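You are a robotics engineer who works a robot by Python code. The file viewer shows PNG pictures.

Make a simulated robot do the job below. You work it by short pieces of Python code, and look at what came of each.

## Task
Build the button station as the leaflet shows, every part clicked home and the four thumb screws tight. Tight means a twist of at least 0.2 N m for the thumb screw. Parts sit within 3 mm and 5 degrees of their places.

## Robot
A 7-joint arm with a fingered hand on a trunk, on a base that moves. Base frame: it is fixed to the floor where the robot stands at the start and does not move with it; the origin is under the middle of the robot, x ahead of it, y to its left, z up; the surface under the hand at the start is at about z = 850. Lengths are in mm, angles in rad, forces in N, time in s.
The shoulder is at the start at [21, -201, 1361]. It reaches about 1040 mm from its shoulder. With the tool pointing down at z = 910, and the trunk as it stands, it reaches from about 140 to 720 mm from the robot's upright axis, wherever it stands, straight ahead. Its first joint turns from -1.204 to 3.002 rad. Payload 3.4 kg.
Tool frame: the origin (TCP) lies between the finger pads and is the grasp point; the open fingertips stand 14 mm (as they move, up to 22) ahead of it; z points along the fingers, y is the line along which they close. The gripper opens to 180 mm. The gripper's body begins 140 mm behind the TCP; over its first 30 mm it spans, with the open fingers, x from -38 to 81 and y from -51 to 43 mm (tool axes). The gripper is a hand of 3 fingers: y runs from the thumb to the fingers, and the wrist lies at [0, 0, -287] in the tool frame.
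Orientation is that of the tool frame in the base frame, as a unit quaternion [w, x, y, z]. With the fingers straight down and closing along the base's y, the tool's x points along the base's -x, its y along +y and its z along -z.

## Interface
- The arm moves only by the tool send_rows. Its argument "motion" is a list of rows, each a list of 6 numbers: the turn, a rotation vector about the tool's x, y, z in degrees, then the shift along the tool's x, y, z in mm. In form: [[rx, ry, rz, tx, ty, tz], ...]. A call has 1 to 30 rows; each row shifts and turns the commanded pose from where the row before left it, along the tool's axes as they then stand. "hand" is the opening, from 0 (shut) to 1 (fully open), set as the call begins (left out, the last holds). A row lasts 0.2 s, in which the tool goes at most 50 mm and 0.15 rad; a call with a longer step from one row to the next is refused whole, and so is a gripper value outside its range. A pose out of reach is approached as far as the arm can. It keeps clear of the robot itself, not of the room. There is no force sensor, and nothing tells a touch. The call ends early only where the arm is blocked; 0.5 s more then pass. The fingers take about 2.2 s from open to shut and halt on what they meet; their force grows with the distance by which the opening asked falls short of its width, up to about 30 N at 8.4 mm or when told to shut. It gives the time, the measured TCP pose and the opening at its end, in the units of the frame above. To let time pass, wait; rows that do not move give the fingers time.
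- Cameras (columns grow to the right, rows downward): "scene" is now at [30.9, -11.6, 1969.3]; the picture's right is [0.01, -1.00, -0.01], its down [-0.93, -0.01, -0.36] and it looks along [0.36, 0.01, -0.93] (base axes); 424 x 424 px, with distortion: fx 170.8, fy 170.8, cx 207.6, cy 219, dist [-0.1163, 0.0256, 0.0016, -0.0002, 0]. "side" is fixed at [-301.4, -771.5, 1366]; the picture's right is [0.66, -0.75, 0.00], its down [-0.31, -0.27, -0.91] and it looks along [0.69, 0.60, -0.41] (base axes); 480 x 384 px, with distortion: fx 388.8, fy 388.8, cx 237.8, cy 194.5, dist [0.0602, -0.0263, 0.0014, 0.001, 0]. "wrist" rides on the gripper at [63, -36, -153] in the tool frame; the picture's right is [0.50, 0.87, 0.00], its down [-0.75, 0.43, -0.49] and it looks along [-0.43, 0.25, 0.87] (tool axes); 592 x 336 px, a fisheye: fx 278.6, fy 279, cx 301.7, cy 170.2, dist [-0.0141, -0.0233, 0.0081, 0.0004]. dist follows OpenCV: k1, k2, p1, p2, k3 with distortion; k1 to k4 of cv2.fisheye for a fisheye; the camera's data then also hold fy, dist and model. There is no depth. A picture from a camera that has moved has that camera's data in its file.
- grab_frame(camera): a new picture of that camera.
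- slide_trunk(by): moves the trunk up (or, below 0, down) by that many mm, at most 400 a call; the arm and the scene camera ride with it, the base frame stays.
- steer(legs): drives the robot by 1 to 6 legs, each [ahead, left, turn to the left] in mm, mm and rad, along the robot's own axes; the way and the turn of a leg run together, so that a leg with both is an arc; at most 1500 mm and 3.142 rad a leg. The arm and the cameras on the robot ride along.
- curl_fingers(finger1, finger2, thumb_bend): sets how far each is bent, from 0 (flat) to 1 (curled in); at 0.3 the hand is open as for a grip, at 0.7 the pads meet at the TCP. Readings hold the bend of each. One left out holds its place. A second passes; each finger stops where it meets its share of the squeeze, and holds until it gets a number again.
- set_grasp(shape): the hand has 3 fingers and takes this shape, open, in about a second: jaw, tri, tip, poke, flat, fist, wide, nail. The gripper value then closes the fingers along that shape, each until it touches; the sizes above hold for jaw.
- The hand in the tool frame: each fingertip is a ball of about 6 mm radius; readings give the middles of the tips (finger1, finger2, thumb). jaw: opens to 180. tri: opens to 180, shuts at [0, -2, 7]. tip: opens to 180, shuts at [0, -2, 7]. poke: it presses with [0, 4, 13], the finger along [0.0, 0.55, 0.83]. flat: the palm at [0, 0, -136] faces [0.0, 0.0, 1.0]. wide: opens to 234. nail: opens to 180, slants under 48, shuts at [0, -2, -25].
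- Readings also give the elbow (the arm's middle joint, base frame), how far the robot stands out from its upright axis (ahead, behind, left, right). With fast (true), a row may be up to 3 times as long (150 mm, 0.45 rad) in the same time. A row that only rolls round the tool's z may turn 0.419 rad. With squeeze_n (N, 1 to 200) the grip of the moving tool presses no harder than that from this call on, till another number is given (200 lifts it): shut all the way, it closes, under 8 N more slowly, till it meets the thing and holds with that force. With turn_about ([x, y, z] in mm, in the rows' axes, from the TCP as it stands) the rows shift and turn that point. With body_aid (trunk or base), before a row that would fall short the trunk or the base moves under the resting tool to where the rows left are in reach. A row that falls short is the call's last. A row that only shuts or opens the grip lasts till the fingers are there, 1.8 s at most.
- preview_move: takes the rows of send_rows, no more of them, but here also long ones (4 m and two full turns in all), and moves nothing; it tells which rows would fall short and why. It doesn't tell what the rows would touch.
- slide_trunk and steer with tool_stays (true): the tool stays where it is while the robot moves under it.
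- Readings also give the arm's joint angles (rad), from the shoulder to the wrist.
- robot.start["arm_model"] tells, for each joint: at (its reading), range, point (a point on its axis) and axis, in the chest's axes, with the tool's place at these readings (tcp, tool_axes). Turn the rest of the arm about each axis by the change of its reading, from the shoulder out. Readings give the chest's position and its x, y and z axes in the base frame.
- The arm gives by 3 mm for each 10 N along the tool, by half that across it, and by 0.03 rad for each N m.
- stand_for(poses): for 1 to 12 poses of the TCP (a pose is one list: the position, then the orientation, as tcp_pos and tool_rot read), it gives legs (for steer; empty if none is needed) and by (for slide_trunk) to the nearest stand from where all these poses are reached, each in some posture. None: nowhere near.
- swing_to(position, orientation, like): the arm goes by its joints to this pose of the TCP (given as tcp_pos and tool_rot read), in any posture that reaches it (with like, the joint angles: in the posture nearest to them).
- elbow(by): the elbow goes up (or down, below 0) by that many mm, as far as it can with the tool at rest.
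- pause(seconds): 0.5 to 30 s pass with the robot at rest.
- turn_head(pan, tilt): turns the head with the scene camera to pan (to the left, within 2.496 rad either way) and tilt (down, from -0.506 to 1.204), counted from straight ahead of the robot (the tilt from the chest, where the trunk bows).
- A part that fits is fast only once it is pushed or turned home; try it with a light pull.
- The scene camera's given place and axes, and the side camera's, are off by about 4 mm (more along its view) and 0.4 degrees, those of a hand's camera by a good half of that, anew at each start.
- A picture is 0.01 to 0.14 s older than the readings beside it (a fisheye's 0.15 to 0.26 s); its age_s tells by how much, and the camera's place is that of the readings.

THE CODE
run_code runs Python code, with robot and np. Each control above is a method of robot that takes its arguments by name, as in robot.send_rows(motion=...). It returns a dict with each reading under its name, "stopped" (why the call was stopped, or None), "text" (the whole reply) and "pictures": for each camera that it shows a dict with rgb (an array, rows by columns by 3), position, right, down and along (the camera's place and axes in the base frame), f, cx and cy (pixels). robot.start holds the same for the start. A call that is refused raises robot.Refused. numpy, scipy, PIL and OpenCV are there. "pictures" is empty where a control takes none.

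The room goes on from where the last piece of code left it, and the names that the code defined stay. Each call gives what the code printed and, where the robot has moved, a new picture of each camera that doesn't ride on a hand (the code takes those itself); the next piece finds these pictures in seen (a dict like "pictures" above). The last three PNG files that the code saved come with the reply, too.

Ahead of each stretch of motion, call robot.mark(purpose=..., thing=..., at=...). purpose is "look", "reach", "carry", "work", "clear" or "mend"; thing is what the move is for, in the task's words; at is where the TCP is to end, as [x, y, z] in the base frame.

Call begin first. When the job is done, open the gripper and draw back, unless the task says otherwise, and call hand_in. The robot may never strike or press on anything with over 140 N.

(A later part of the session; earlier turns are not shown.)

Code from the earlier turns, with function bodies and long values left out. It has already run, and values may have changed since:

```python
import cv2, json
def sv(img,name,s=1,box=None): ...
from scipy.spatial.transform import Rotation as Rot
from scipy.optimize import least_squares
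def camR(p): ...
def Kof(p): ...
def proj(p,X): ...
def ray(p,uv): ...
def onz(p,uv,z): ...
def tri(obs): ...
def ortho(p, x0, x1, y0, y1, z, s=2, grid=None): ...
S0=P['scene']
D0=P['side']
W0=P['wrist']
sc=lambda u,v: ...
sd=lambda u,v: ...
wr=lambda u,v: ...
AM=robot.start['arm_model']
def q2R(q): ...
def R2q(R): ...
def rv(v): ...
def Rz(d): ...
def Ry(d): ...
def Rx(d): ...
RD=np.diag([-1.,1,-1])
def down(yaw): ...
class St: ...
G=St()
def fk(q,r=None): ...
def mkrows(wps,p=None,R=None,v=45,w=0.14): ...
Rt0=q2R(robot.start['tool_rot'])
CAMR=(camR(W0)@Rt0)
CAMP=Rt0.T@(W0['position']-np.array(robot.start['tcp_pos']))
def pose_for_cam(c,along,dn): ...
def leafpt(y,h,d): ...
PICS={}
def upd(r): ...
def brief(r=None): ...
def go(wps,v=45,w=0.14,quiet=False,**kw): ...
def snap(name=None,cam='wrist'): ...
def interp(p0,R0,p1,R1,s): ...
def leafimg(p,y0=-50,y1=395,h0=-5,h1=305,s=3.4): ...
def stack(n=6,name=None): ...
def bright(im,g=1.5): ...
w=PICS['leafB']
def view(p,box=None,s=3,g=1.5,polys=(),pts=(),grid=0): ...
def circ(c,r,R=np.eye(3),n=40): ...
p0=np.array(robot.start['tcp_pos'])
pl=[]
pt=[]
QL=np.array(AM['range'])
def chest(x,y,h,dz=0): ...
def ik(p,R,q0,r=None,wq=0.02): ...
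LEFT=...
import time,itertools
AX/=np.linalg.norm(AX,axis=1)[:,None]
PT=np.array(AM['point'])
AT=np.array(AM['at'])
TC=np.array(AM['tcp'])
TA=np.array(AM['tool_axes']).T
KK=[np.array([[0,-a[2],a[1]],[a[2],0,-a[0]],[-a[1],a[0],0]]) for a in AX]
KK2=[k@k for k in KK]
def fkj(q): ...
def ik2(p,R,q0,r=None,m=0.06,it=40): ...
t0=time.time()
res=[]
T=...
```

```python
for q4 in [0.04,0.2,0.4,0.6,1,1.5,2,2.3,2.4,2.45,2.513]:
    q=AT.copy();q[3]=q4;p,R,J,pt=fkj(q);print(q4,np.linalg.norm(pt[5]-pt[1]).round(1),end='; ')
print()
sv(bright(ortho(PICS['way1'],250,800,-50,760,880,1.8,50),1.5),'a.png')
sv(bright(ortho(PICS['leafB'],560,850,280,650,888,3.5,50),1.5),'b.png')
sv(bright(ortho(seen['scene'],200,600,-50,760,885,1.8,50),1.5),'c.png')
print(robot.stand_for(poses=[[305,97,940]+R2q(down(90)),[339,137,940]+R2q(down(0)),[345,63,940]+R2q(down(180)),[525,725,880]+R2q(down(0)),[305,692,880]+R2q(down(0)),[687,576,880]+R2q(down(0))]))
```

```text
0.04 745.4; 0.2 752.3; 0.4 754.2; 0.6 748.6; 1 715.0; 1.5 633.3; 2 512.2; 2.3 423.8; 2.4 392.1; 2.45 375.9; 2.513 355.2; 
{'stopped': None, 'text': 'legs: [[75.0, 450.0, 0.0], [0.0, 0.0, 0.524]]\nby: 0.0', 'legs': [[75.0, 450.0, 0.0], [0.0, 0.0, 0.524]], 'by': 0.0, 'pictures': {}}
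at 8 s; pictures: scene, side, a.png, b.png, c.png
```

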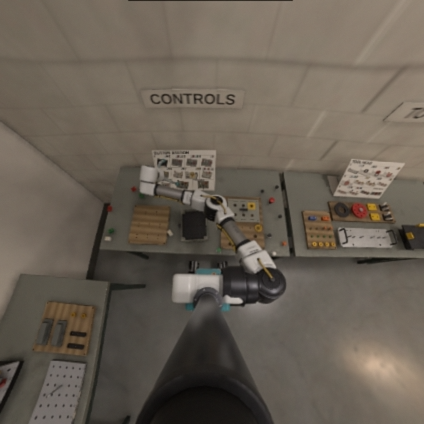

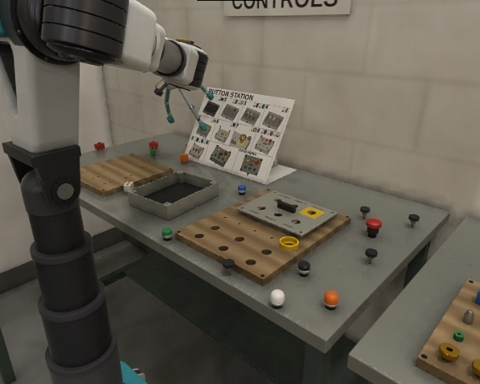

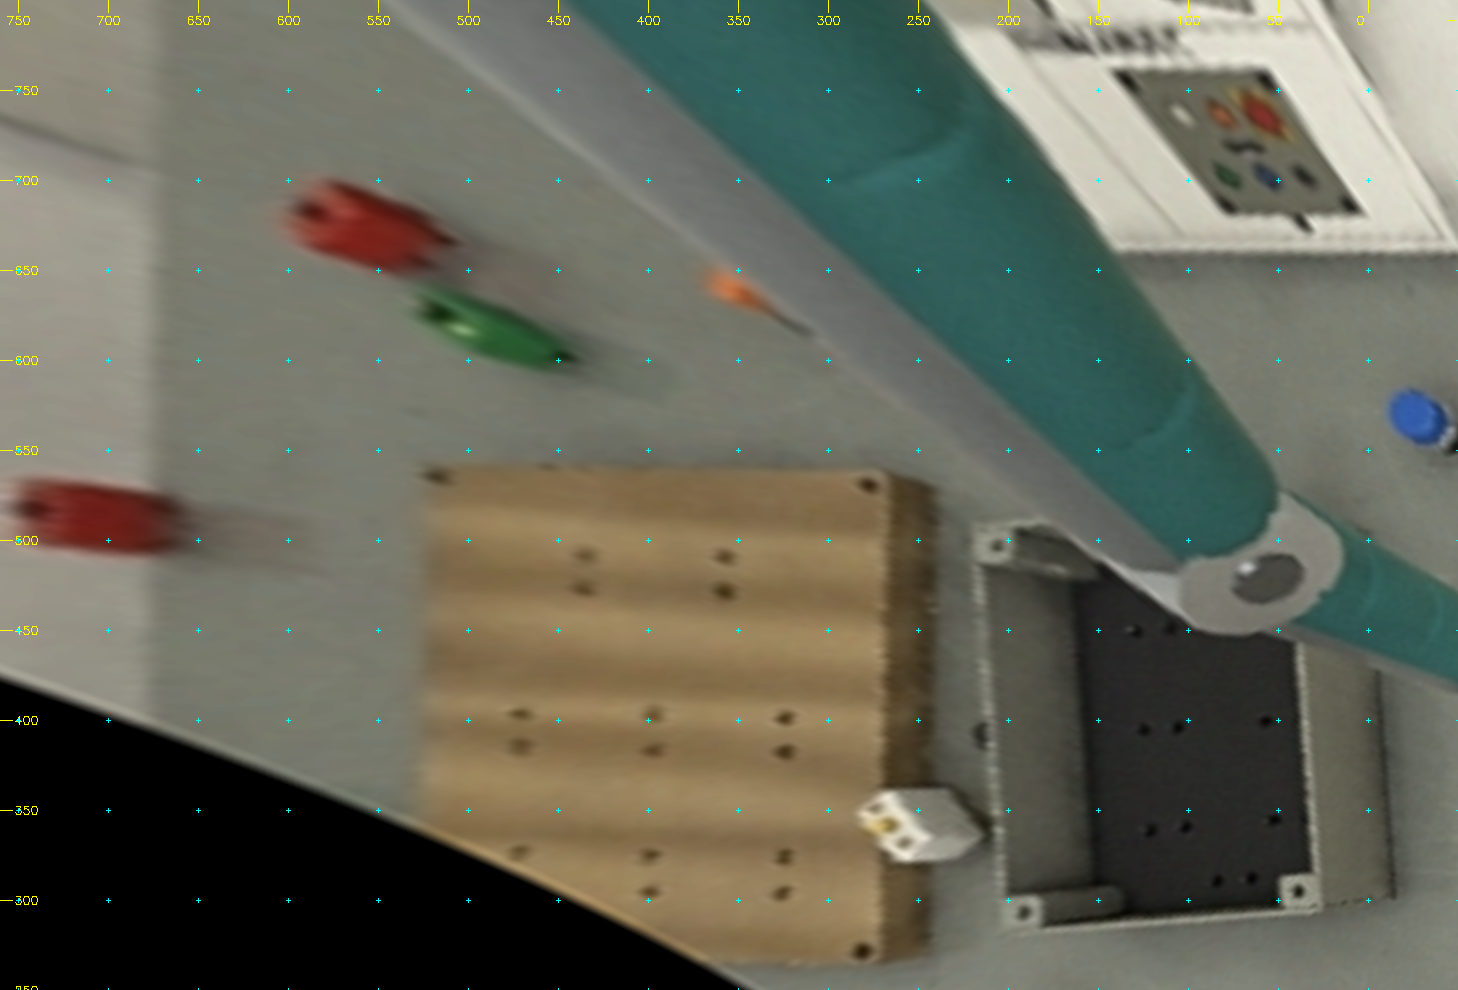

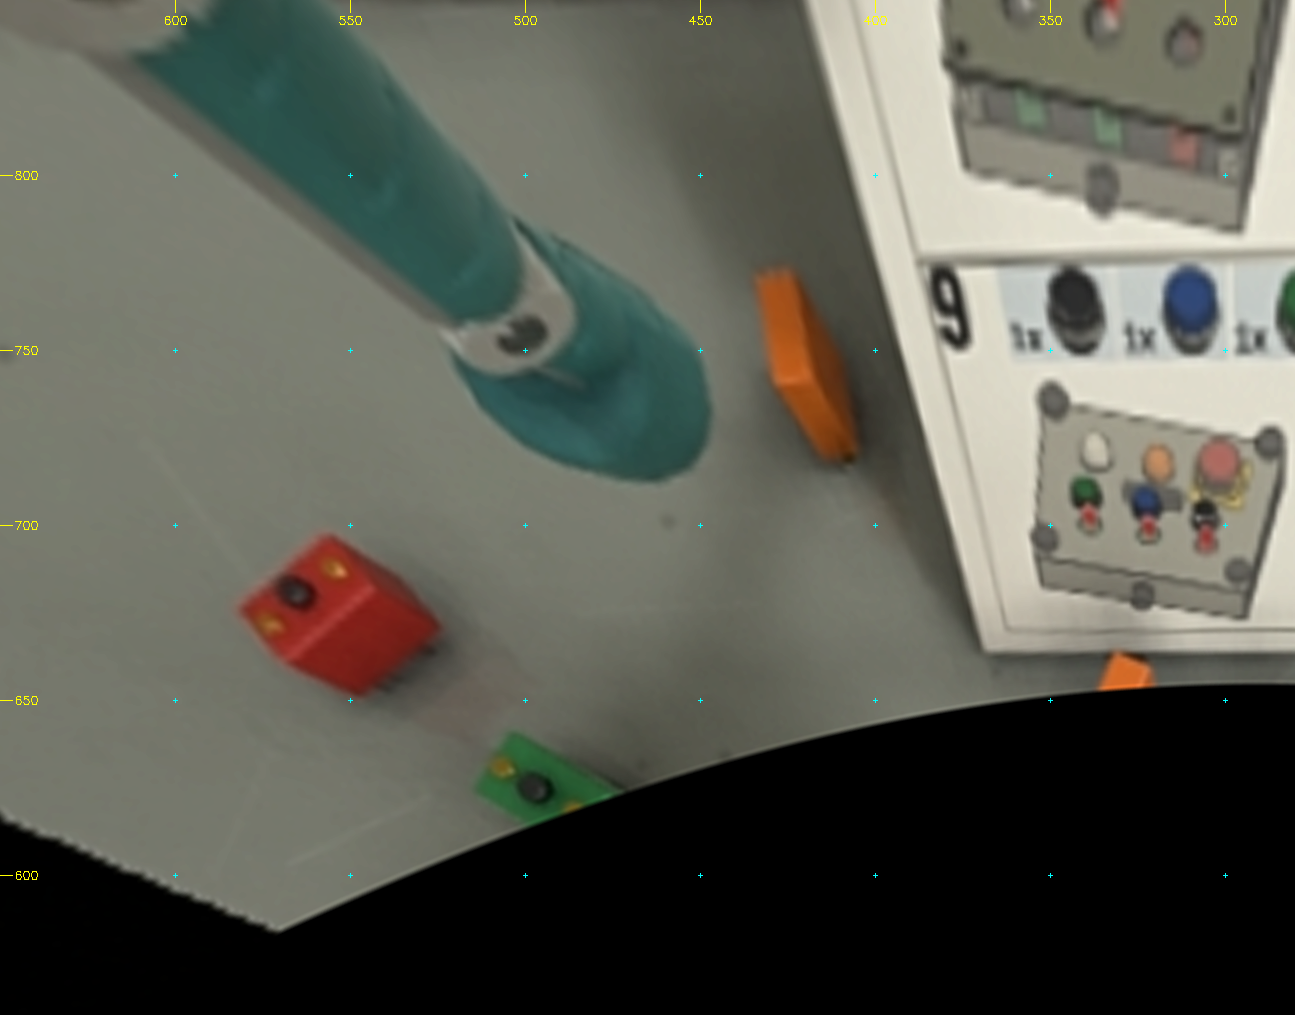

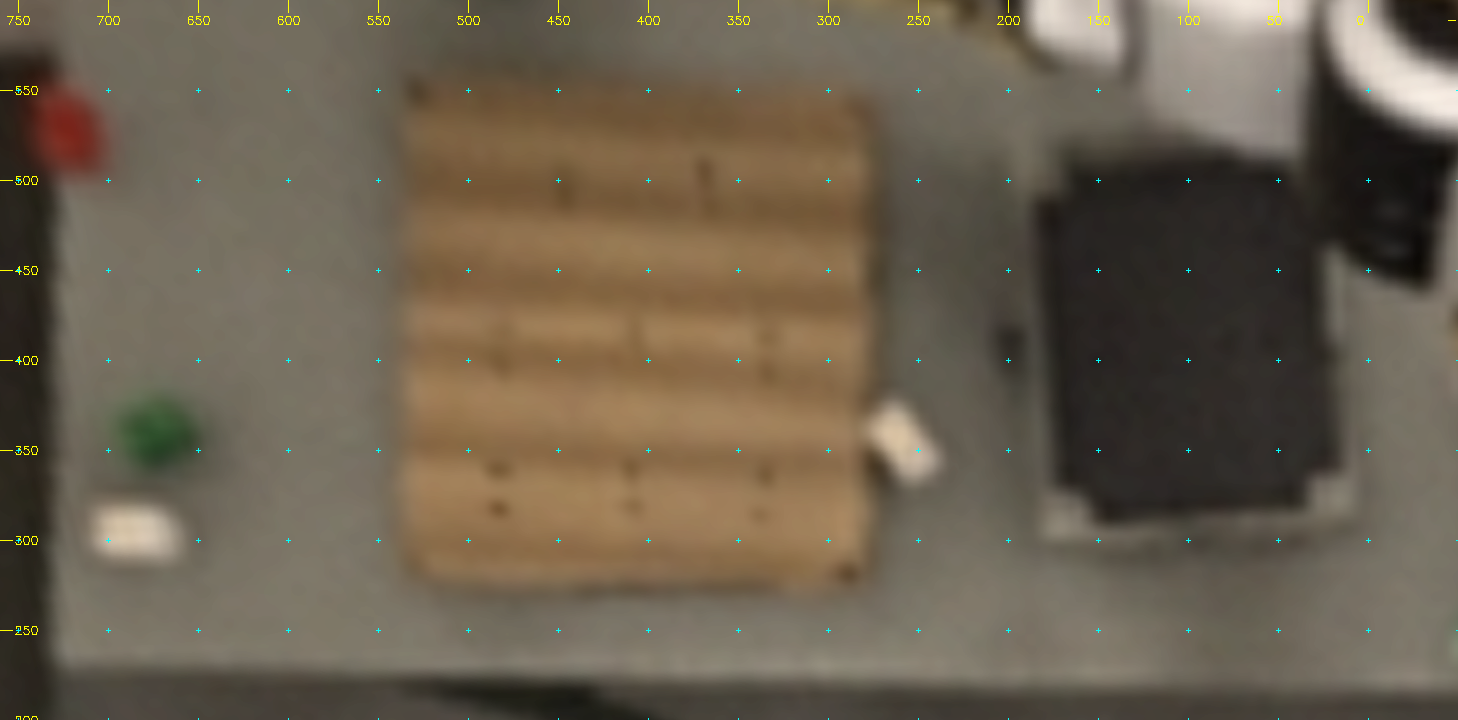

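```python
def pv(wps,**k):
    rows,p,R=mkrows(wps,**k); t=robot.preview_move(motion=rows)['text']; print(len(rows),t); return t
pH=np.array([352,258,965.]);RH=down(-58)
pv([(pH,RH)])
robot.mark(purpose='reach',thing='white lamp block',at=[352,258,875])
mid=interp(G.p,G.R,pH,RH,0.55)
go([(mid[0]+[0,0,10],mid[1]),(pH,RH)],hand=0.4)
w=stack(4,'w2_hover');print(G.r['fingertips'],G.r['bend'])
sv(view(w,None,2.5,1.5,grid=20),'a.png')
```

```text
8 every row is in reach
fingertips at the last pose, as now bent (base frame): [[350.0, 355.0, 958.0], [438.0, 214.0, 958.0], [272.0, 208.0, 958.0]]
t 10.8 stop None tcp [351.9 259.5 966.7] err [-0.1  1.5  1.7] rot err deg [-0.06 -0.1  -0.25] w 70.8 q [ 1.17 -0.16 -1.56  1.75  1.19 -1.72  1.33]
[[36.0, 20.4, 8.1], [-35.8, 20.8, 8.6], [0.7, -41.7, 8.5]] [0.54, 0.54, 0.54]
at 11 s; pictures: scene, side, a.png
```

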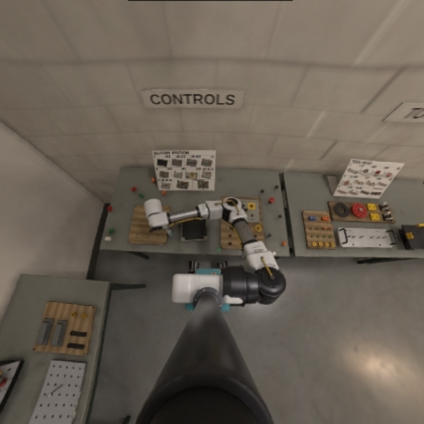

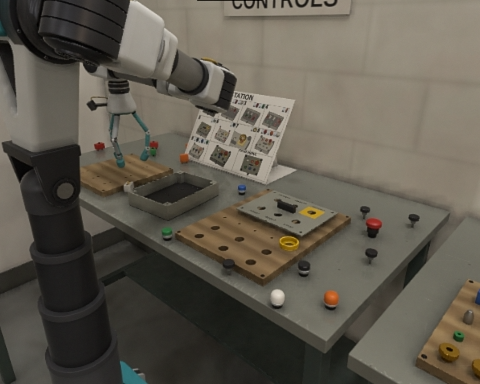

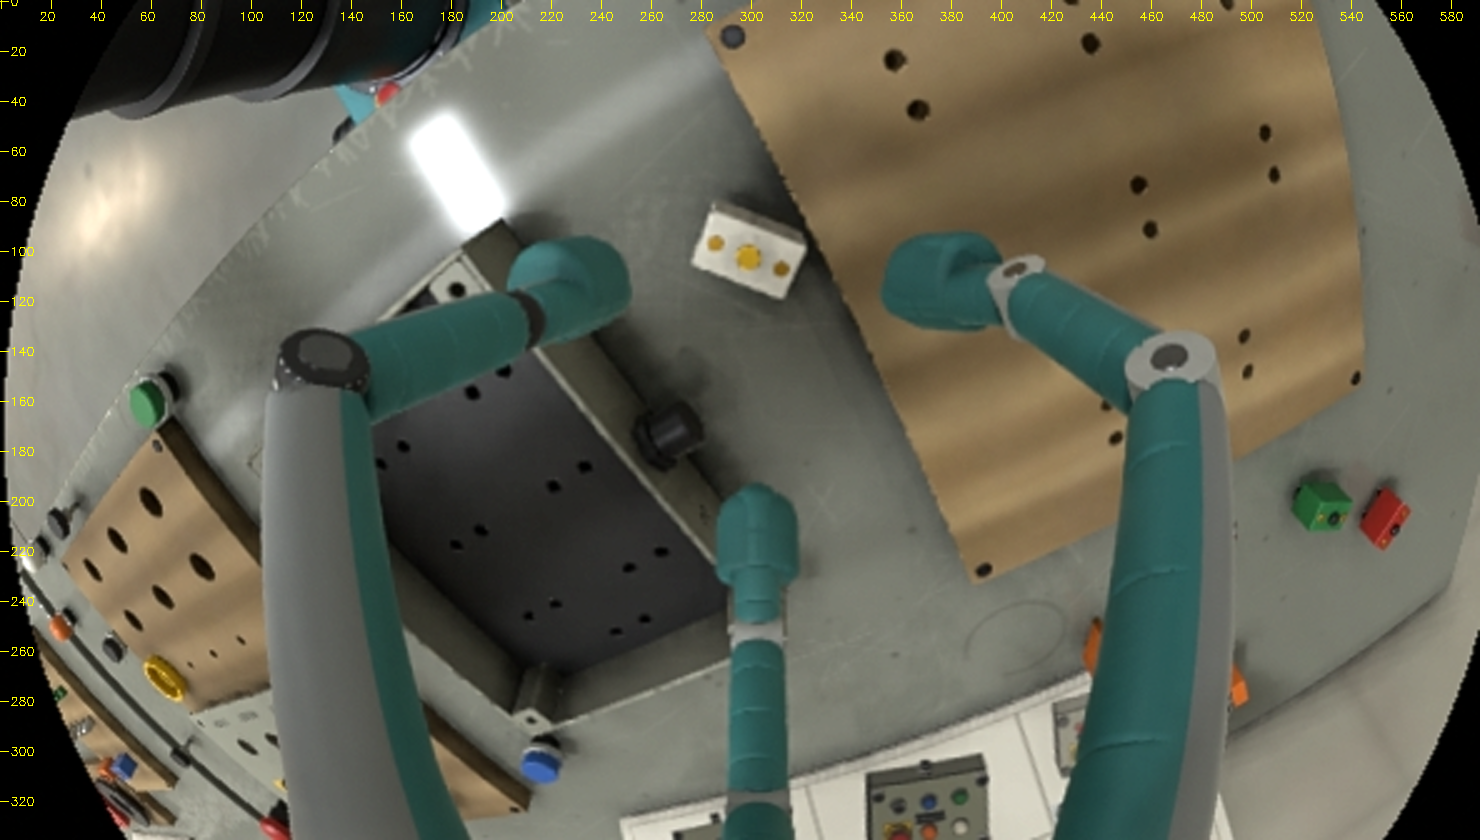

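```python
w=PICS['w2_hover']
sv(view(w,(260,65,340,130),14,1.0,grid=10),'a.png')
sv(view(w,(140,80,320,310),5,2.6,grid=10),'b.png')
sv(view(PICS['way1'],(480,45,592,225),6,2.6,grid=10),'c.png')
```

```text
at 11 s; pictures: a.png, b.png, c.png
```

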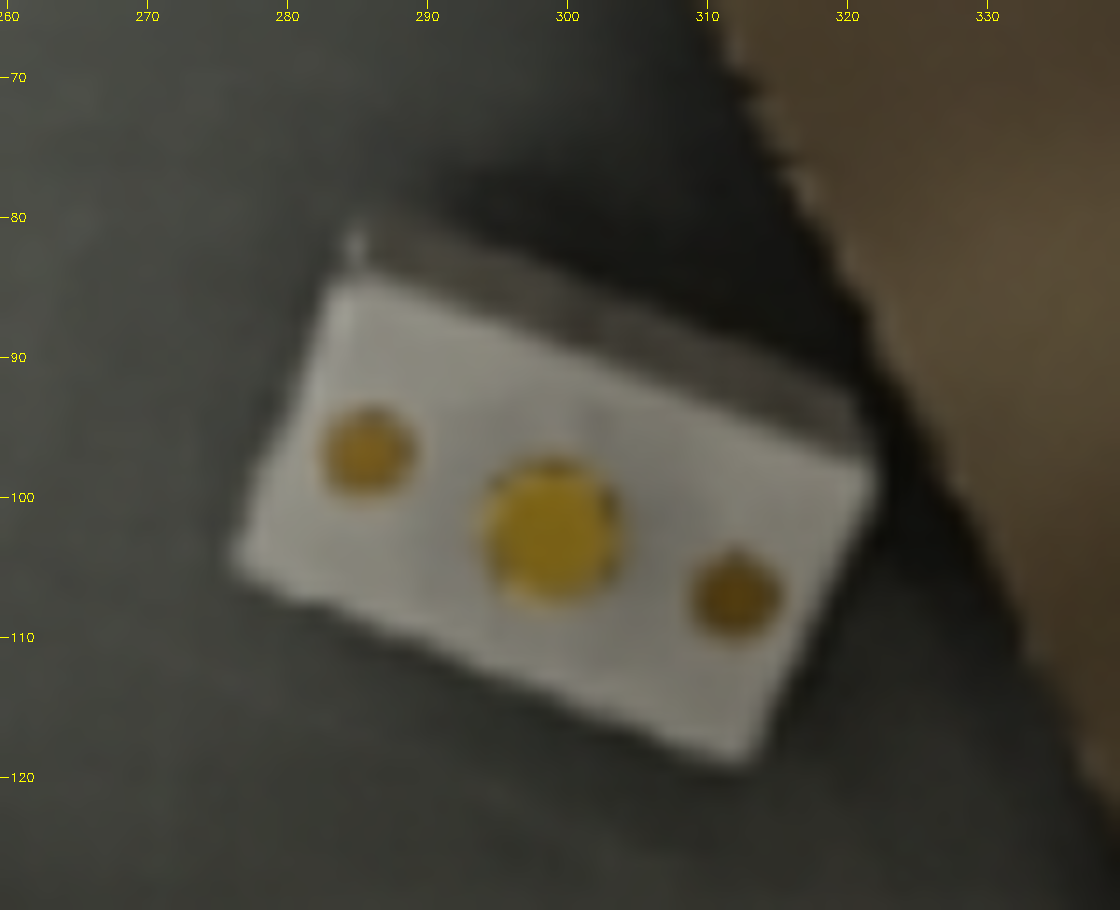

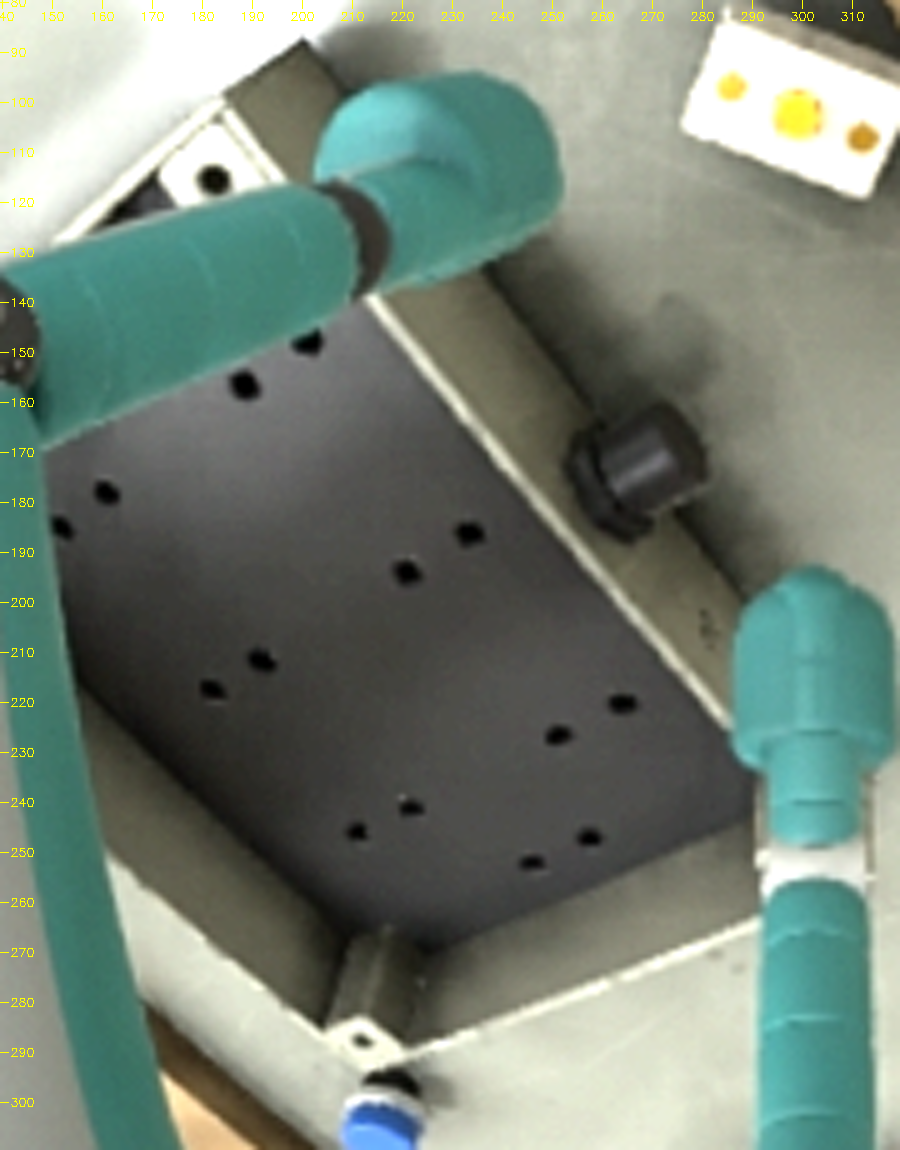

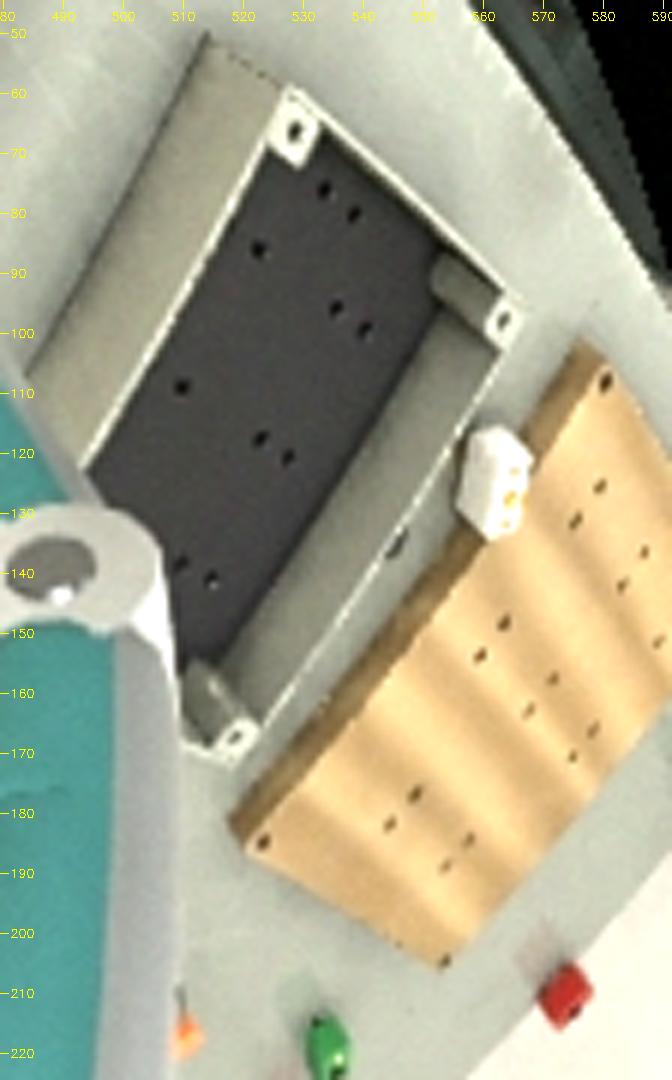

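```python
def gray(p): return p['rgb'].astype(float).mean(2)
def blob(p,uv,r=4,sign=-1,chan=None):
    g=gray(p) if chan is None else chan
    uv=np.array(uv,float)
    for it in range(4):
        R=int(np.ceil(r+2.5));cx,cy=int(round(uv[0])),int(round(uv[1]))
        if cx-R<0 or cy-R<0 or cx+R>=g.shape[1] or cy+R>=g.shape[0]: return uv,0
        a=g[cy-R:cy+R+1,cx-R:cx+R+1];Y,X=np.mgrid[cy-R:cy+R+1,cx-R:cx+R+1];d=np.hypot(X-uv[0],Y-uv[1])
        ring=(d>r)&(d<=r+1.5);bg=np.median(a[ring]);v=sign*(a-bg)*(d<=r);pk=v.max()
        if pk<=0: return uv,0
        v=np.clip(v/pk-.25,0,.5)
        uv=np.array([(X*v).sum(),(Y*v).sum()])/v.sum()
    return uv,pk/max(bg,1)
W0=dict(W0);W0['tcp']=np.array(robot.start['tcp_pos']);W0['R']=Rt0;PICS['W0']=W0
for n,p in PICS.items(): print(n,p['R'].T@(p['position']-p['tcp']),np.degrees(Rot.from_matrix(camR(p)@p['R']@CAMR.T).as_rotvec()))
OBS=[]
def add(pic,d,r=4,refine=True,sig=0.35):
    for k,uv in d.items():
        u=blob(PICS[pic],uv,r)[0] if refine else np.array(uv,float)
        if np.linalg.norm(u-uv)>2: print('moved',pic,k,uv,u)
        OBS.append((pic,k,u,sig))
add('w2_hover',{'h0pi':(188.5,156.5),'h0ni':(161,178),'h1po':(233.5,186),'h1pi':(221,194),'h1ni':(192,211.5),'h1no':(182,217.5),'h2po':(264,220),'h2pi':(251,226.5),'h2ni':(222,241),'h2no':(211,246),'tpp':(257.5,247),'tpn':(246,252),'cnp':(182.3,115.5)},4.5)
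add('w2_hover',{'cpn':(212,288)},2.5)
add('w2_hover',{'L0':(292.8,14.5),'La':(357.5,23.8),'Lb':(366.8,43.8),'Lc':(435.8,17)},7)
add('w2_hover',{'L1':(393,227.5),'L2':(542,151),'Ld':(455,73.7),'Le':(459.7,91.5),'Lf':(505.5,52.5),'Lg':(509.3,69.5),'Lh':(497.5,134),'Li':(498.7,148.3),'Lj':(445.8,175)},4.5)
add('way1',{'tnn':(533.5,76),'tnp':(538.5,80),'h0ni':(522.5,86),'h0pi':(535.5,96),'h0po':(540.3,99.5),'h1ni':(509.8,109),'h1pi':(523,117.7),'h1po':(527.5,120.6),'h2po':(514.7,141),'cnn':(528.5,66.5),'cnp':(563.3,98),'cpp':(518.7,167.3),
 'L0':(580.3,108),'L1':(523.3,185),'La':(579.5,125.5),'Lb':(575.3,131.3),'Lc':(583.2,142),'Ld':(571.7,157.5),'Le':(567.7,163),'Lf':(578.3,166),'Lg':(575,170.5),'Lh':(557.7,184.5),'Li':(553.8,189),'Lj':(544.5,182)},2.2,sig=0.5)
add('way1',{'lid_rn':(316,28.7),'lid_rf':(281,111.3),'lid_lf':(385,150.3),'R0':(260,118.3),'R1':(396,165.3),'Ra':(362,12.8),'Rb':(394.3,28.3),'Rc':(423.5,44.5)},3.5)
add('W0',{'lid_rn':(375.7,178.3),'lid_rf':(332,229),'lid_lf':(396.5,258.3),'R0':(312.5,229.3),'R1':(399.7,267),'Ra':(408,168.3),'Rb':(425.5,180),'Rc':(441,190.3)},2.5)
# box model: u along the long side, v across
BP=dict(x=402,y=100,a=4.5,zf=862,zt=895,cu=55,rv=33,ph=9,tu=92,su=100,sv=75)
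def boxR(B): return Rz(B['a'])
def boxpt(B,u,v,z): return np.array([B['x'],B['y'],0])+boxR(B)@np.array([u,v,0])+[0,0,z]
sg={'p':1,'n':-1}
def boxfeat(B,k):
    if k[0]=='h': return boxpt(B,(int(k[1])-1)*B['cu'],sg[k[2]]*(B['rv']+(B['ph'] if k[3]=='o' else -B['ph'])),B['zf'])
    if k[0]=='t': return boxpt(B,sg[k[1]]*B['tu'],sg[k[2]]*B['ph'],B['zf'])
    if k[0]=='c': return boxpt(B,sg[k[1]]*B['su'],sg[k[2]]*B['sv'],B['zt'])
isbox=lambda k:(k[0]=='h' and len(k)==4) or (k[0] in 'tc' and len(k)==3 and k[1] in 'pn')
MOUNT=np.zeros(6)
def cam(p,m=None,d=None):
    m=MOUNT if m is None else m
    q=dict(p);R=p['R'];t=p['tcp']
    if d is not None: R=rv(np.radians(d[3:]))@R;t=t+d[:3]
    Rc=rv(np.radians(m[3:]))@CAMR@R.T
    q['position']=t+R@(CAMP+m[:3]);q['right'],q['down'],q['along']=Rc
    return q
def bundle(obs,B0,sp=0.5,sr=0.12,fix={}):
    pics=sorted({o[0] for o in obs});free=sorted({o[1] for o in obs if not isbox(o[1])});bk=list(B0)
    X0=[]
    for k in free:
        oo=[(cam(PICS[o[0]]),o[2]) for o in obs if o[1]==k]
        X0.append(tri(oo)[0] if len(oo)>1 else onz(oo[0][0],oo[0][1],870))
    x0=np.r_[MOUNT,[B0[k] for k in bk],np.zeros(6*len(pics)),np.ravel(X0)]
    def un(x):
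        B=dict(zip(bk,x[6:6+len(bk)]));i=6+len(bk)
        return x[:6],B,x[i:i+6*len(pics)].reshape(-1,6),dict(zip(free,x[i+6*len(pics):].reshape(-1,3)))
    by={n:[o for o in obs if o[0]==n] for n in pics}
    def f(x):
        m,B,D,X=un(x);r=[m[:3]/2,m[3:]/.25,(D[:,:3]/sp).ravel(),(D[:,3:]/sr).ravel(),[(B[k]-v)/.01 for k,v in fix.items()]]
        for n,d in zip(pics,D):
            c=cam(PICS[n],m,d);oo=by[n]
            r.append(((proj(c,[boxfeat(B,o[1]) if isbox(o[1]) else X[o[1]] for o in oo])-[o[2] for o in oo])/np.array([o[3] for o in oo])[:,None]).ravel())
        for g in ('L','R','lid'):
            z=np.array([X[k][2] for k in free if k.startswith(g) and not k[-1].isdigit()])
            if len(z): r.append((z-z.mean())/.2)
        return np.concatenate(r)
    s=least_squares(f,x0,loss='soft_l1',f_scale=2,x_scale='jac');m,B,D,X=un(s.x)
    sd=np.sqrt(np.diag(np.linalg.pinv(s.jac.T@s.jac)))
    print('mount',m,'+-',sd[:6]);print({k:(round(float(B[k]),2),round(float(e),2)) for k,e in zip(bk,sd[6:])})
    for n,d in zip(pics,D):
        c=cam(PICS[n],m,d);oo=by[n];e=proj(c,[boxfeat(B,o[1]) if isbox(o[1]) else X[o[1]] for o in oo])-[o[2] for o in oo]
        print(n,d,'rms',np.sqrt((e**2).mean()).round(2),[(o[1],np.round(a,1).tolist()) for o,a in zip(oo,e) if np.linalg.norm(a)>1])
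    return m,B,dict(zip(pics,D)),X
m,B,D,X=bundle(OBS,BP)
for k in X:print(k,X[k],end='; ')
```

```text
way1 [  62.98  -36.14 -153.19] [ 0.08 -0.23  0.12]
leafA [  63.64  -36.07 -152.29] [-0.05 -0.09  0.07]
leafB [  61.09  -38.05 -151.88] [-0.09 -0.18  0.23]
w2_hover [  61.98  -38.12 -154.45] [-0.04 -0.21  0.07]
W0 [  62.78  -36.17 -153.07] [0. 0. 0.]
mount [ 0.05 -0.44 -0.19  0.    0.01 -0.14] +- [1.79 1.86 1.92 0.14 0.12 0.15]
{'x': (401.31, 1.7), 'y': (100.15, 1.75), 'a': (3.9, 0.21), 'zf': (860.86, 2.28), 'zt': (896.94, 2.26), 'cu': (57.83, 0.28), 'rv': (36.03, 0.24), 'ph': (10.09, 0.16), 'tu': (90.65, 0.49), 'su': (97.71, 0.46), 'sv': (73.21, 0.52)}
W0 [ 0.08 -0.03  0.02 -0.01 -0.03 -0.03] rms 0.06 []
w2_hover [-0.02  0.    0.02  0.04 -0.02 -0.03] rms 0.1 []
way1 [-0.06  0.02 -0.03 -0.01  0.    0.04] rms 0.15 []
L0 [273.56 292.78 871.66]; L1 [536.16 286.86 872.08]; L2 [545.92 533.49 867.96]; La [306.24 338.57 871.27]; Lb [326.24 338.21 871.26]; Lc [327.96 412.91 871.27]; Ld [387.5  411.55 871.26]; Le [407.33 410.99 871.26]; Lf [389.16 485.79 871.26]; Lg [408.75 485.56 871.27]; Lh [478.04 449.35 871.26]; Li [497.68 448.44 871.27]; Lj [496.22 369.3  871.27]; R0 [ 612.9 -369.7  870.6]; R1 [619.07 -95.59 871.46]; Ra [ 387.63 -281.22  869.07]; Rb [ 388.52 -226.98  869.08]; Rc [ 389.63 -172.32  869.07]; lid_lf [ 586.92 -143.65  885.54]; lid_rf [ 579.85 -340.29  885.54]; lid_rn [ 433.78 -334.84  885.54];
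at 11 s; pictures: none, as the robot has not moved
```

```python
print(np.round(CAMR,4))
s_=0.4903;c_=np.sqrt(1-s_**2);k_=np.sqrt(3)/2
CAMR=np.array([[.5,k_,0],[-k_*c_,.5*c_,-s_],[-k_*s_,.5*s_,c_]]);CAMP=np.array([62.8,-36.2,-153.1])
def fixpose(p):
    p['R']=camR(p).T@CAMR;p['tcp']=p['position']-p['R']@CAMP;return p
for n,p in PICS.items(): fixpose(p);print(n,p['tcp'],np.degrees(Rot.from_matrix(p['R']@RD).as_rotvec()))
def snap(name=None,cam='wrist'):
    p=dict(robot.grab_frame(camera=cam)['pictures'][cam])
    if cam=='wrist': fixpose(p);p['tips']=np.array(G.r['fingertips']);p['cmd']=(G.p.copy(),G.R.copy())
    if name: PICS[name]=p
    return p
for i in range(3):
    p=snap();print(p['tcp'],G.p,np.degrees(Rot.from_matrix(p['R']@G.R.T).as_rotvec()),p['age_s'])
m,B,D,X=bundle(OBS,BP)
for k in X:print(k,X[k],end='; ')
w=cam(PICS['w2_hover'],m);w1=cam(PICS['way1'],m)
print(tri([(w,(299,102.6)),(w1,(564.5,127.5))]))
for z in (885,890,895):
    c=onz(w,[(283.5,83.5),(322.5,98),(313.5,119.5),(275.5,105)],z);s=onz(w,[(285.7,96.8),(312,107.2)],z)
    print(z,c.mean(0),np.linalg.norm(c-np.roll(c,1,0),axis=1),s.mean(0),np.degrees(np.arctan2(*(s[1]-s[0])[1::-1])),np.linalg.norm(s[1]-s[0]))
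```

```text
[[ 0.5   0.87  0.  ]
 [-0.76  0.43 -0.49]
 [-0.43  0.24  0.87]]
way1 [ 457.7  -336.16 1146.76] [  2.79 -11.04 -10.04]
leafA [ 686.33   71.85 1095.26] [  8.23 -31.24 -28.9 ]
leafB [ 677.04  295.31 1042.19] [  8.29 -31.36 -28.74]
w2_hover [350.96 257.97 968.12] [  0.1   -0.18 -58.23]
W0 [ 334.81 -553.93 1175.5 ] [ 0.    0.   -0.03]
[350.96 257.97 968.12] [352. 258. 965.] [ 0.   -0.19 -0.23] 0.243
[350.96 257.97 968.12] [352. 258. 965.] [ 0.   -0.19 -0.23] 0.243
[350.96 257.97 968.12] [352. 258. 965.] [ 0.   -0.19 -0.23] 0.243
mount [-0.19 -0.57  0.1   0.04  0.06 -0.1 ] +- [1.79 1.87 1.92 0.14 0.12 0.15]
{'x': (400.59, 1.7), 'y': (99.32, 1.75), 'a': (4.09, 0.2), 'zf': (862.38, 2.27), 'zt': (898.38, 2.25), 'cu': (57.71, 0.28), 'rv': (35.93, 0.24), 'ph': (10.07, 0.16), 'tu': (90.46, 0.49), 'su': (97.49, 0.46), 'sv': (73.02, 0.52)}
W0 [ 0.01  0.01  0.06  0.01 -0.02  0.02] rms 0.06 []
w2_hover [-0.05 -0.    0.01  0.03 -0.01 -0.02] rms 0.1 []
way1 [ 0.04 -0.01 -0.07 -0.02 -0.   -0.03] rms 0.15 []
L0 [272.48 291.06 873.15]; L1 [534.42 286.04 873.93]; L2 [533.17 522.58 880.  ]; La [304.93 336.84 873.01]; Lb [324.89 336.56 873.01]; Lc [326.37 411.12 873.02]; Ld [385.79 409.98 873.01]; Le [405.6  409.49 873.01]; Lf [387.23 484.14 873.01]; Lg [406.79 483.98 873.02]; Lh [476.09 448.07 873.  ]; Li [495.71 447.23 873.02]; Lj [494.44 368.18 873.01]; R0 [ 615.11 -368.49  868.4 ]; R1 [621.56 -91.79 868.06]; Ra [ 388.28 -280.39  867.41]; Rb [ 389.05 -225.93  867.42]; Rc [ 390.03 -171.05  867.41]; lid_lf [ 588.4  -141.31  883.57]; lid_rf [ 581.68 -339.05  883.57]; lid_rn [ 434.8  -334.01  883.57]; (array([343.31, 258.55, 884.47]), [array([-0.2, -0.3]), array([-0. ,  0.1])])
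885 [342.63 259.03 885.  ] [20.69 36.02 21.39 36.19] [343.01 258.9  885.  ] 38.98248248307398 24.811786791169595
890 [341.44 259.72 890.  ] [20.25 35.25 20.94 35.43] [341.81 259.59 890.  ] 38.98248248307402 24.285885006234356
895 [340.24 260.42 895.  ] [19.82 34.49 20.48 34.66] [340.6  260.29 895.  ] 38.98248248307399 23.759983221299162
at 11 s; pictures: none, as the robot has not moved
```

```python
ps=[snap(cam='side') for i in range(8)];D1=ps[-1];D1['rgb']=np.mean([q['rgb'].astype(float) for q in ps],0).round().astype(np.uint8)
PICS['side']=D1
sv(view(D1,(70,130,240,225),9,1.5,grid=10),'a.png')
sv(view(D1,(160,175,430,320),6,1.5,grid=10),'b.png')
```

```text
at 11 s; pictures: a.png, b.png
```

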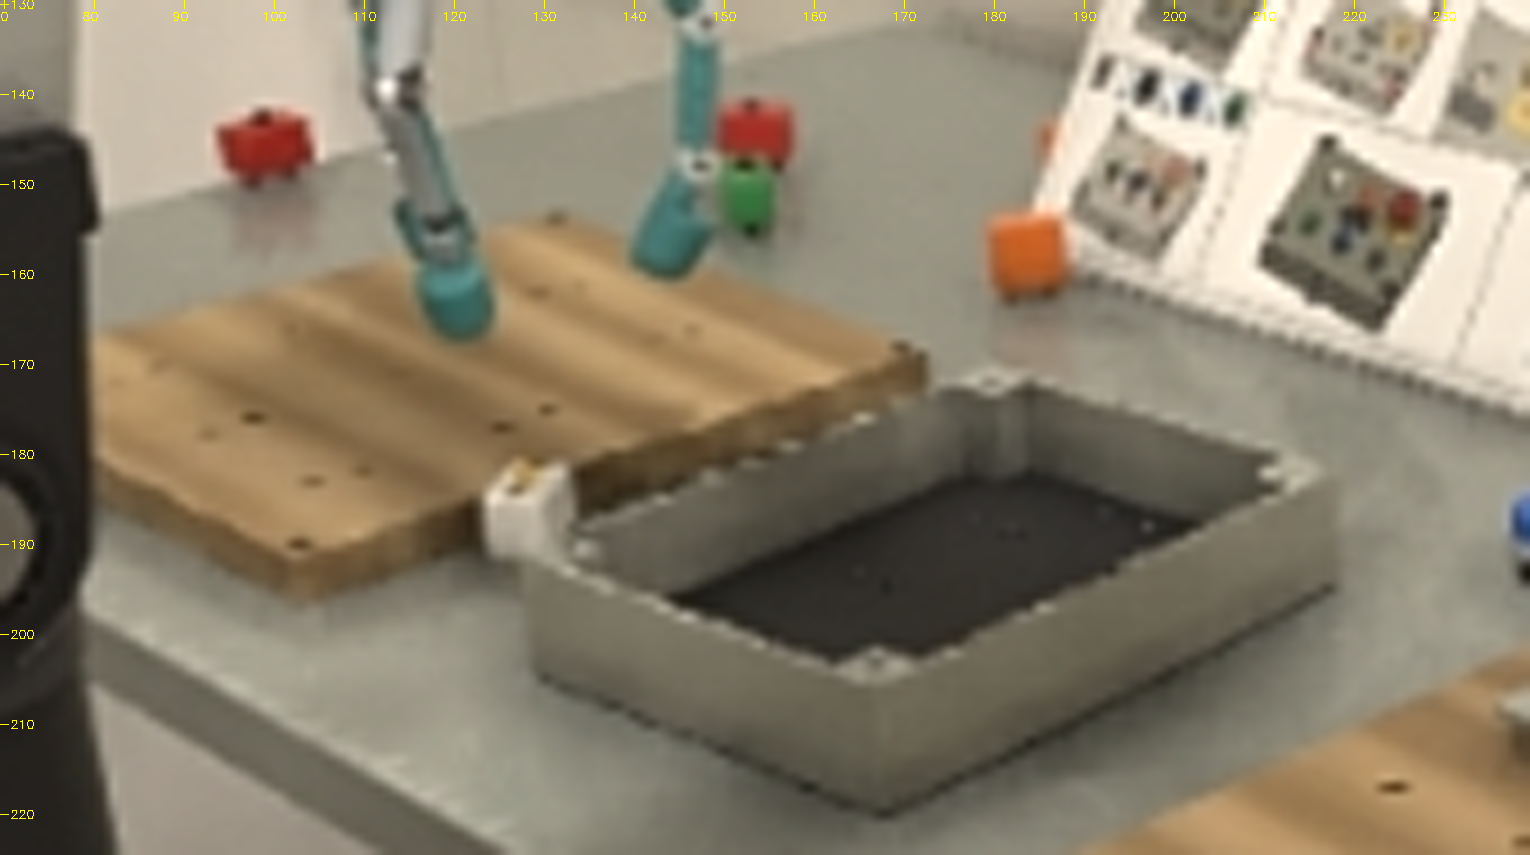

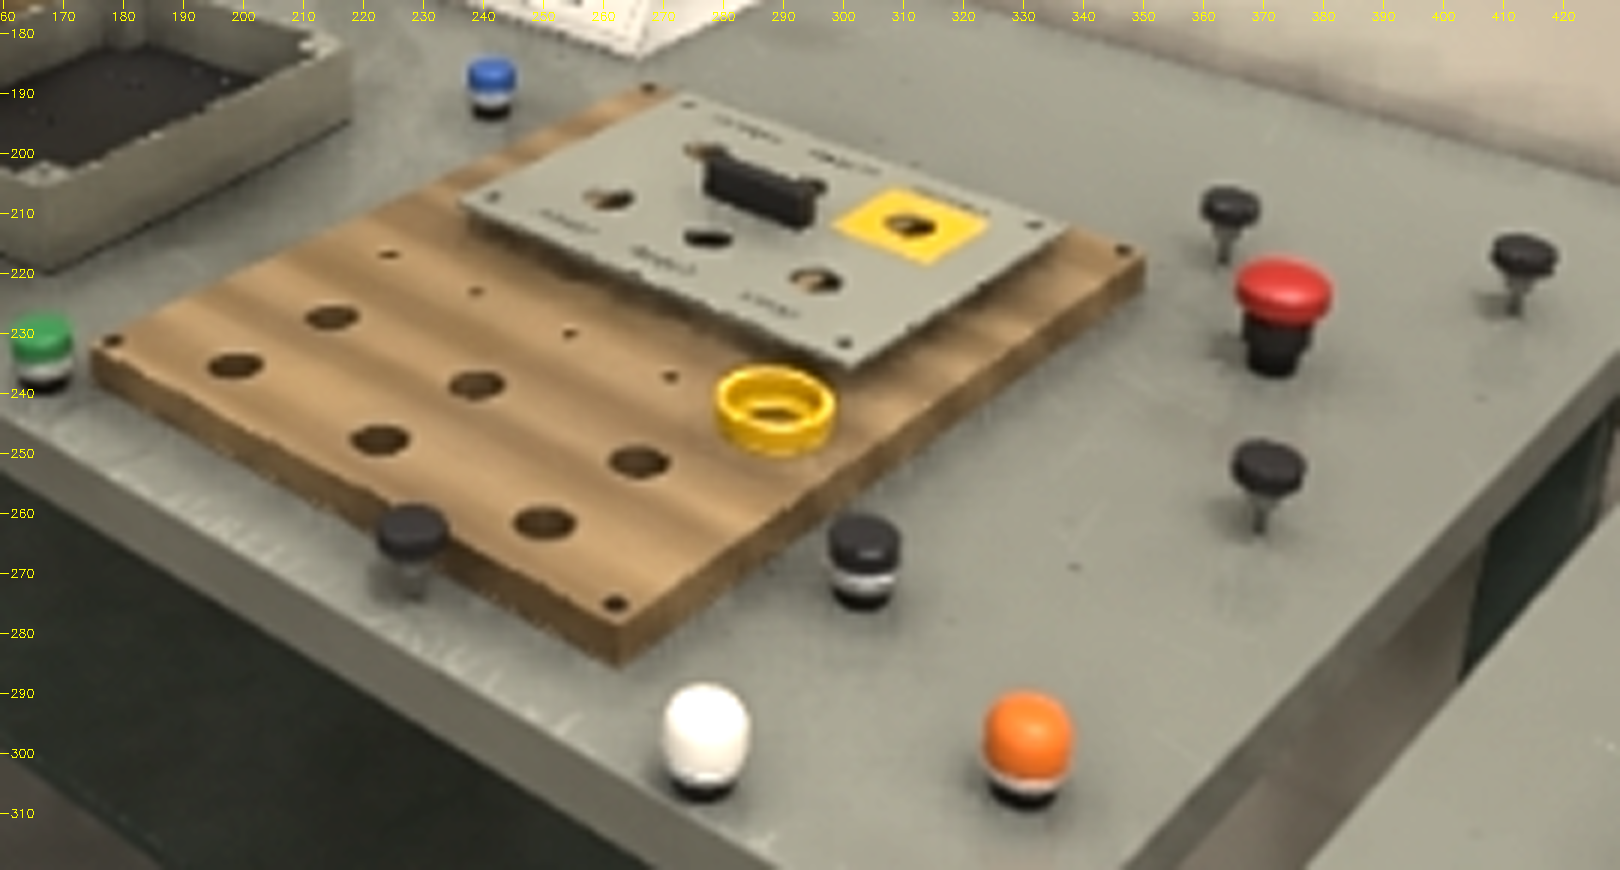

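```python
add('side',{'L0':(102.7,190),'L1':(169.7,168),'Ra':(271.2,237.2),'Rb':(254.5,230),'Rc':(238.8,223),'R0':(346.7,216.2),'R1':(267.6,189),'lid_rn':(300.2,231.7),'lid_rf':(331.9,212),'lid_lf':(274.2,192)},2.2,sig=.4)
add('side',{'L2':(131.2,153.6),'cnn':(166.9,202.9),'cpp':(179.8,172),'La':(104.3,183),'Lb':(110,181.8)},refine=False,sig=.6)
def cam(p,m=None,d=None):
    q=dict(p)
    if 'tcp' not in p:
        d=p.get('d') if d is None else d
        if d is not None:
            q['position']=p['position']+d[:3];q['right'],q['down'],q['along']=camR(p)@rv(np.radians(d[3:])).T
        return q
    m=MOUNT if m is None else m
    R=p['R'];t=p['tcp']
    if d is not None: R=rv(np.radians(d[3:]))@R;t=t+d[:3]
    Rc=rv(np.radians(m[3:]))@CAMR@R.T
    q['position']=t+R@(CAMP+m[:3]);q['right'],q['down'],q['along']=Rc
    return q
def bundle(obs,B0,sp=1.0,sr=0.15,fix={},verbose=True):
    pics=sorted({o[0] for o in obs});free=sorted({o[1] for o in obs if not isbox(o[1])});bk=list(B0)
    X0=[]
    for k in free:
        oo=[(cam(PICS[o[0]]),o[2]) for o in obs if o[1]==k]
        X0.append(tri(oo)[0] if len(oo)>1 else onz(oo[0][0],oo[0][1],870))
    SG=np.array([[sp]*3+[sr]*3 if 'tcp' in PICS[n] else [5]*3+[.4]*3 for n in pics])
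    x0=np.r_[MOUNT,[B0[k] for k in bk],np.zeros(6*len(pics)),np.ravel(X0)]
    def un(x):
        B=dict(zip(bk,x[6:6+len(bk)]));i=6+len(bk)
        return x[:6],B,x[i:i+6*len(pics)].reshape(-1,6),dict(zip(free,x[i+6*len(pics):].reshape(-1,3)))
    by={n:[o for o in obs if o[0]==n] for n in pics}
    def f(x):
        m,B,D,X=un(x);r=[m[:3]/2,m[3:]/.25,(D/SG).ravel(),[(B[k]-v)/.01 for k,v in fix.items()]]
        for n,d in zip(pics,D):
            c=cam(PICS[n],m,d);oo=by[n]
            r.append(((proj(c,[boxfeat(B,o[1]) if isbox(o[1]) else X[o[1]] for o in oo])-[o[2] for o in oo])/np.array([o[3] for o in oo])[:,None]).ravel())
        for g in ('LR','l'):
            z=np.array([X[k][2] for k in free if k[0] in g and not k[-1].isdigit()])
            if len(z): r.append((z-z.mean())/.2)
        return np.concatenate(r)
    s=least_squares(f,x0,loss='soft_l1',f_scale=2,x_scale='jac');m,B,D,X=un(s.x)
    sd=np.sqrt(np.diag(np.linalg.pinv(s.jac.T@s.jac)))
    print('mount',m,'+-',sd[:6]);print({k:(round(float(B[k]),2),round(float(e),2)) for k,e in zip(bk,sd[6:])})
    for n,d in zip(pics,D):
        c=cam(PICS[n],m,d);oo=by[n];e=proj(c,[boxfeat(B,o[1]) if isbox(o[1]) else X[o[1]] for o in oo])-[o[2] for o in oo]
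        if verbose: print(n,d,'rms',np.sqrt((e**2).mean()).round(2),[(o[1],np.round(a,1).tolist()) for o,a in zip(oo,e) if np.linalg.norm(a)>1])
    return m,B,dict(zip(pics,D)),X
m,B,D,X=bundle(OBS,BP)
for k in X:print(k,X[k],end='; ')
SD=cam(D1,None,D['side']);w=cam(PICS['w2_hover'],m,D['w2_hover']);w1=cam(PICS['way1'],m,D['way1'])
print()
print('lamp',tri([(w,(299,102.6)),(w1,(564.5,127.5)),(SD,(128,181.6))]))
print('screw',tri([(w,(285.7,96.8)),(SD,(127,183.7))]))
print('box bottom corner',tri([(w1,(514.2,49.8)),(SD,(167.7,220))]), tri([(w,(200.3,87.5)),(SD,(129.3,205))]))
def blockpoly(c,yaw,L=34,W=20,H=24):
    R=Rz(yaw);s=np.array([[1,1],[1,-1],[-1,-1],[-1,1],[1,1]])*[L/2,W/2]
    t=np.c_[s,np.zeros(5)]@R.T+c;b=t-[0,0,H]
    return [t,b]+[np.array([t[i],b[i]]) for i in range(4)]
zt=888;c=onz(w,[(285.7,96.8),(312,107.2)],zt).mean(0);print(c)
sv(view(SD,(110,170,150,205),22,1.5,blockpoly(c,39,34,20,26)),'a.png')
sv(view(w1,(548,108,580,142),22,1.8,blockpoly(c,39,34,20,26)),'b.png')
sv(view(w,(260,65,340,130),12,1.5,blockpoly(c,39,34,20,26)),'c.png')
```

```text
moved side L1 (169.7, 168) [170.27 169.92]
mount [ 0.2  -0.82 -0.69 -0.01  0.09 -0.1 ] +- [1.72 1.64 1.92 0.14 0.13 0.15]
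{'x': (399.97, 1.68), 'y': (99.21, 1.71), 'a': (4.05, 0.19), 'zf': (861.81, 2.35), 'zt': (897.98, 2.33), 'cu': (57.83, 0.27), 'rv': (36.01, 0.23), 'ph': (10.09, 0.16), 'tu': (90.63, 0.48), 'su': (97.69, 0.44), 'sv': (73.08, 0.5)}
W0 [ 0.14  0.53  0.35  0.06 -0.03  0.04] rms 0.07 []
side [ 4.26 -0.82 -3.59 -0.04 -0.04 -0.02] rms 0.27 [('L1', [-0.2, -1.0])]
w2_hover [-0.19  0.18 -0.5   0.04  0.01 -0.04] rms 0.11 []
way1 [-0.11 -0.7   0.28 -0.06  0.   -0.06] rms 0.19 []
L0 [271.58 291.52 872.36]; L1 [536.64 286.24 870.69]; L2 [538.19 528.1  874.6 ]; La [304.28 337.55 871.85]; Lb [324.35 337.23 871.83]; Lc [325.88 412.23 871.84]; Ld [385.61 411.01 871.83]; Le [405.52 410.5  871.83]; Lf [387.11 485.6  871.83]; Lg [406.77 485.41 871.84]; Lh [476.35 449.2  871.82]; Li [496.04 448.32 871.84]; Lj [494.71 368.88 871.84]; R0 [ 611.95 -369.96  872.84]; R1 [618.16 -95.86 872.74]; Ra [ 387.04 -282.45  871.82]; Rb [ 387.8  -228.4   871.83]; Rc [ 388.88 -174.02  871.84]; lid_lf [ 585.21 -145.07  888.46]; lid_rf [ 578.62 -340.96  888.47]; lid_rn [ 433.04 -335.78  888.44]; 
lamp (array([342.89, 258.73, 885.8 ]), [array([-0.3,  0.6]), array([0.5, 0.6]), array([0.1, 0.6])])
screw (array([333.03, 251.3 , 885.49]), [array([0. , 0.7]), array([-0.2,  0.1])])
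box bottom corner (array([296.69,   7.91, 853.93]), [array([0.3, 0.1]), array([0.2, 0.2])]) (array([285.56, 175.16, 851.76]), [array([0., 0.]), array([-0.,  0.])])
[341.51 259.72 888.  ]
at 11 s; pictures: a.png, b.png, c.png
```

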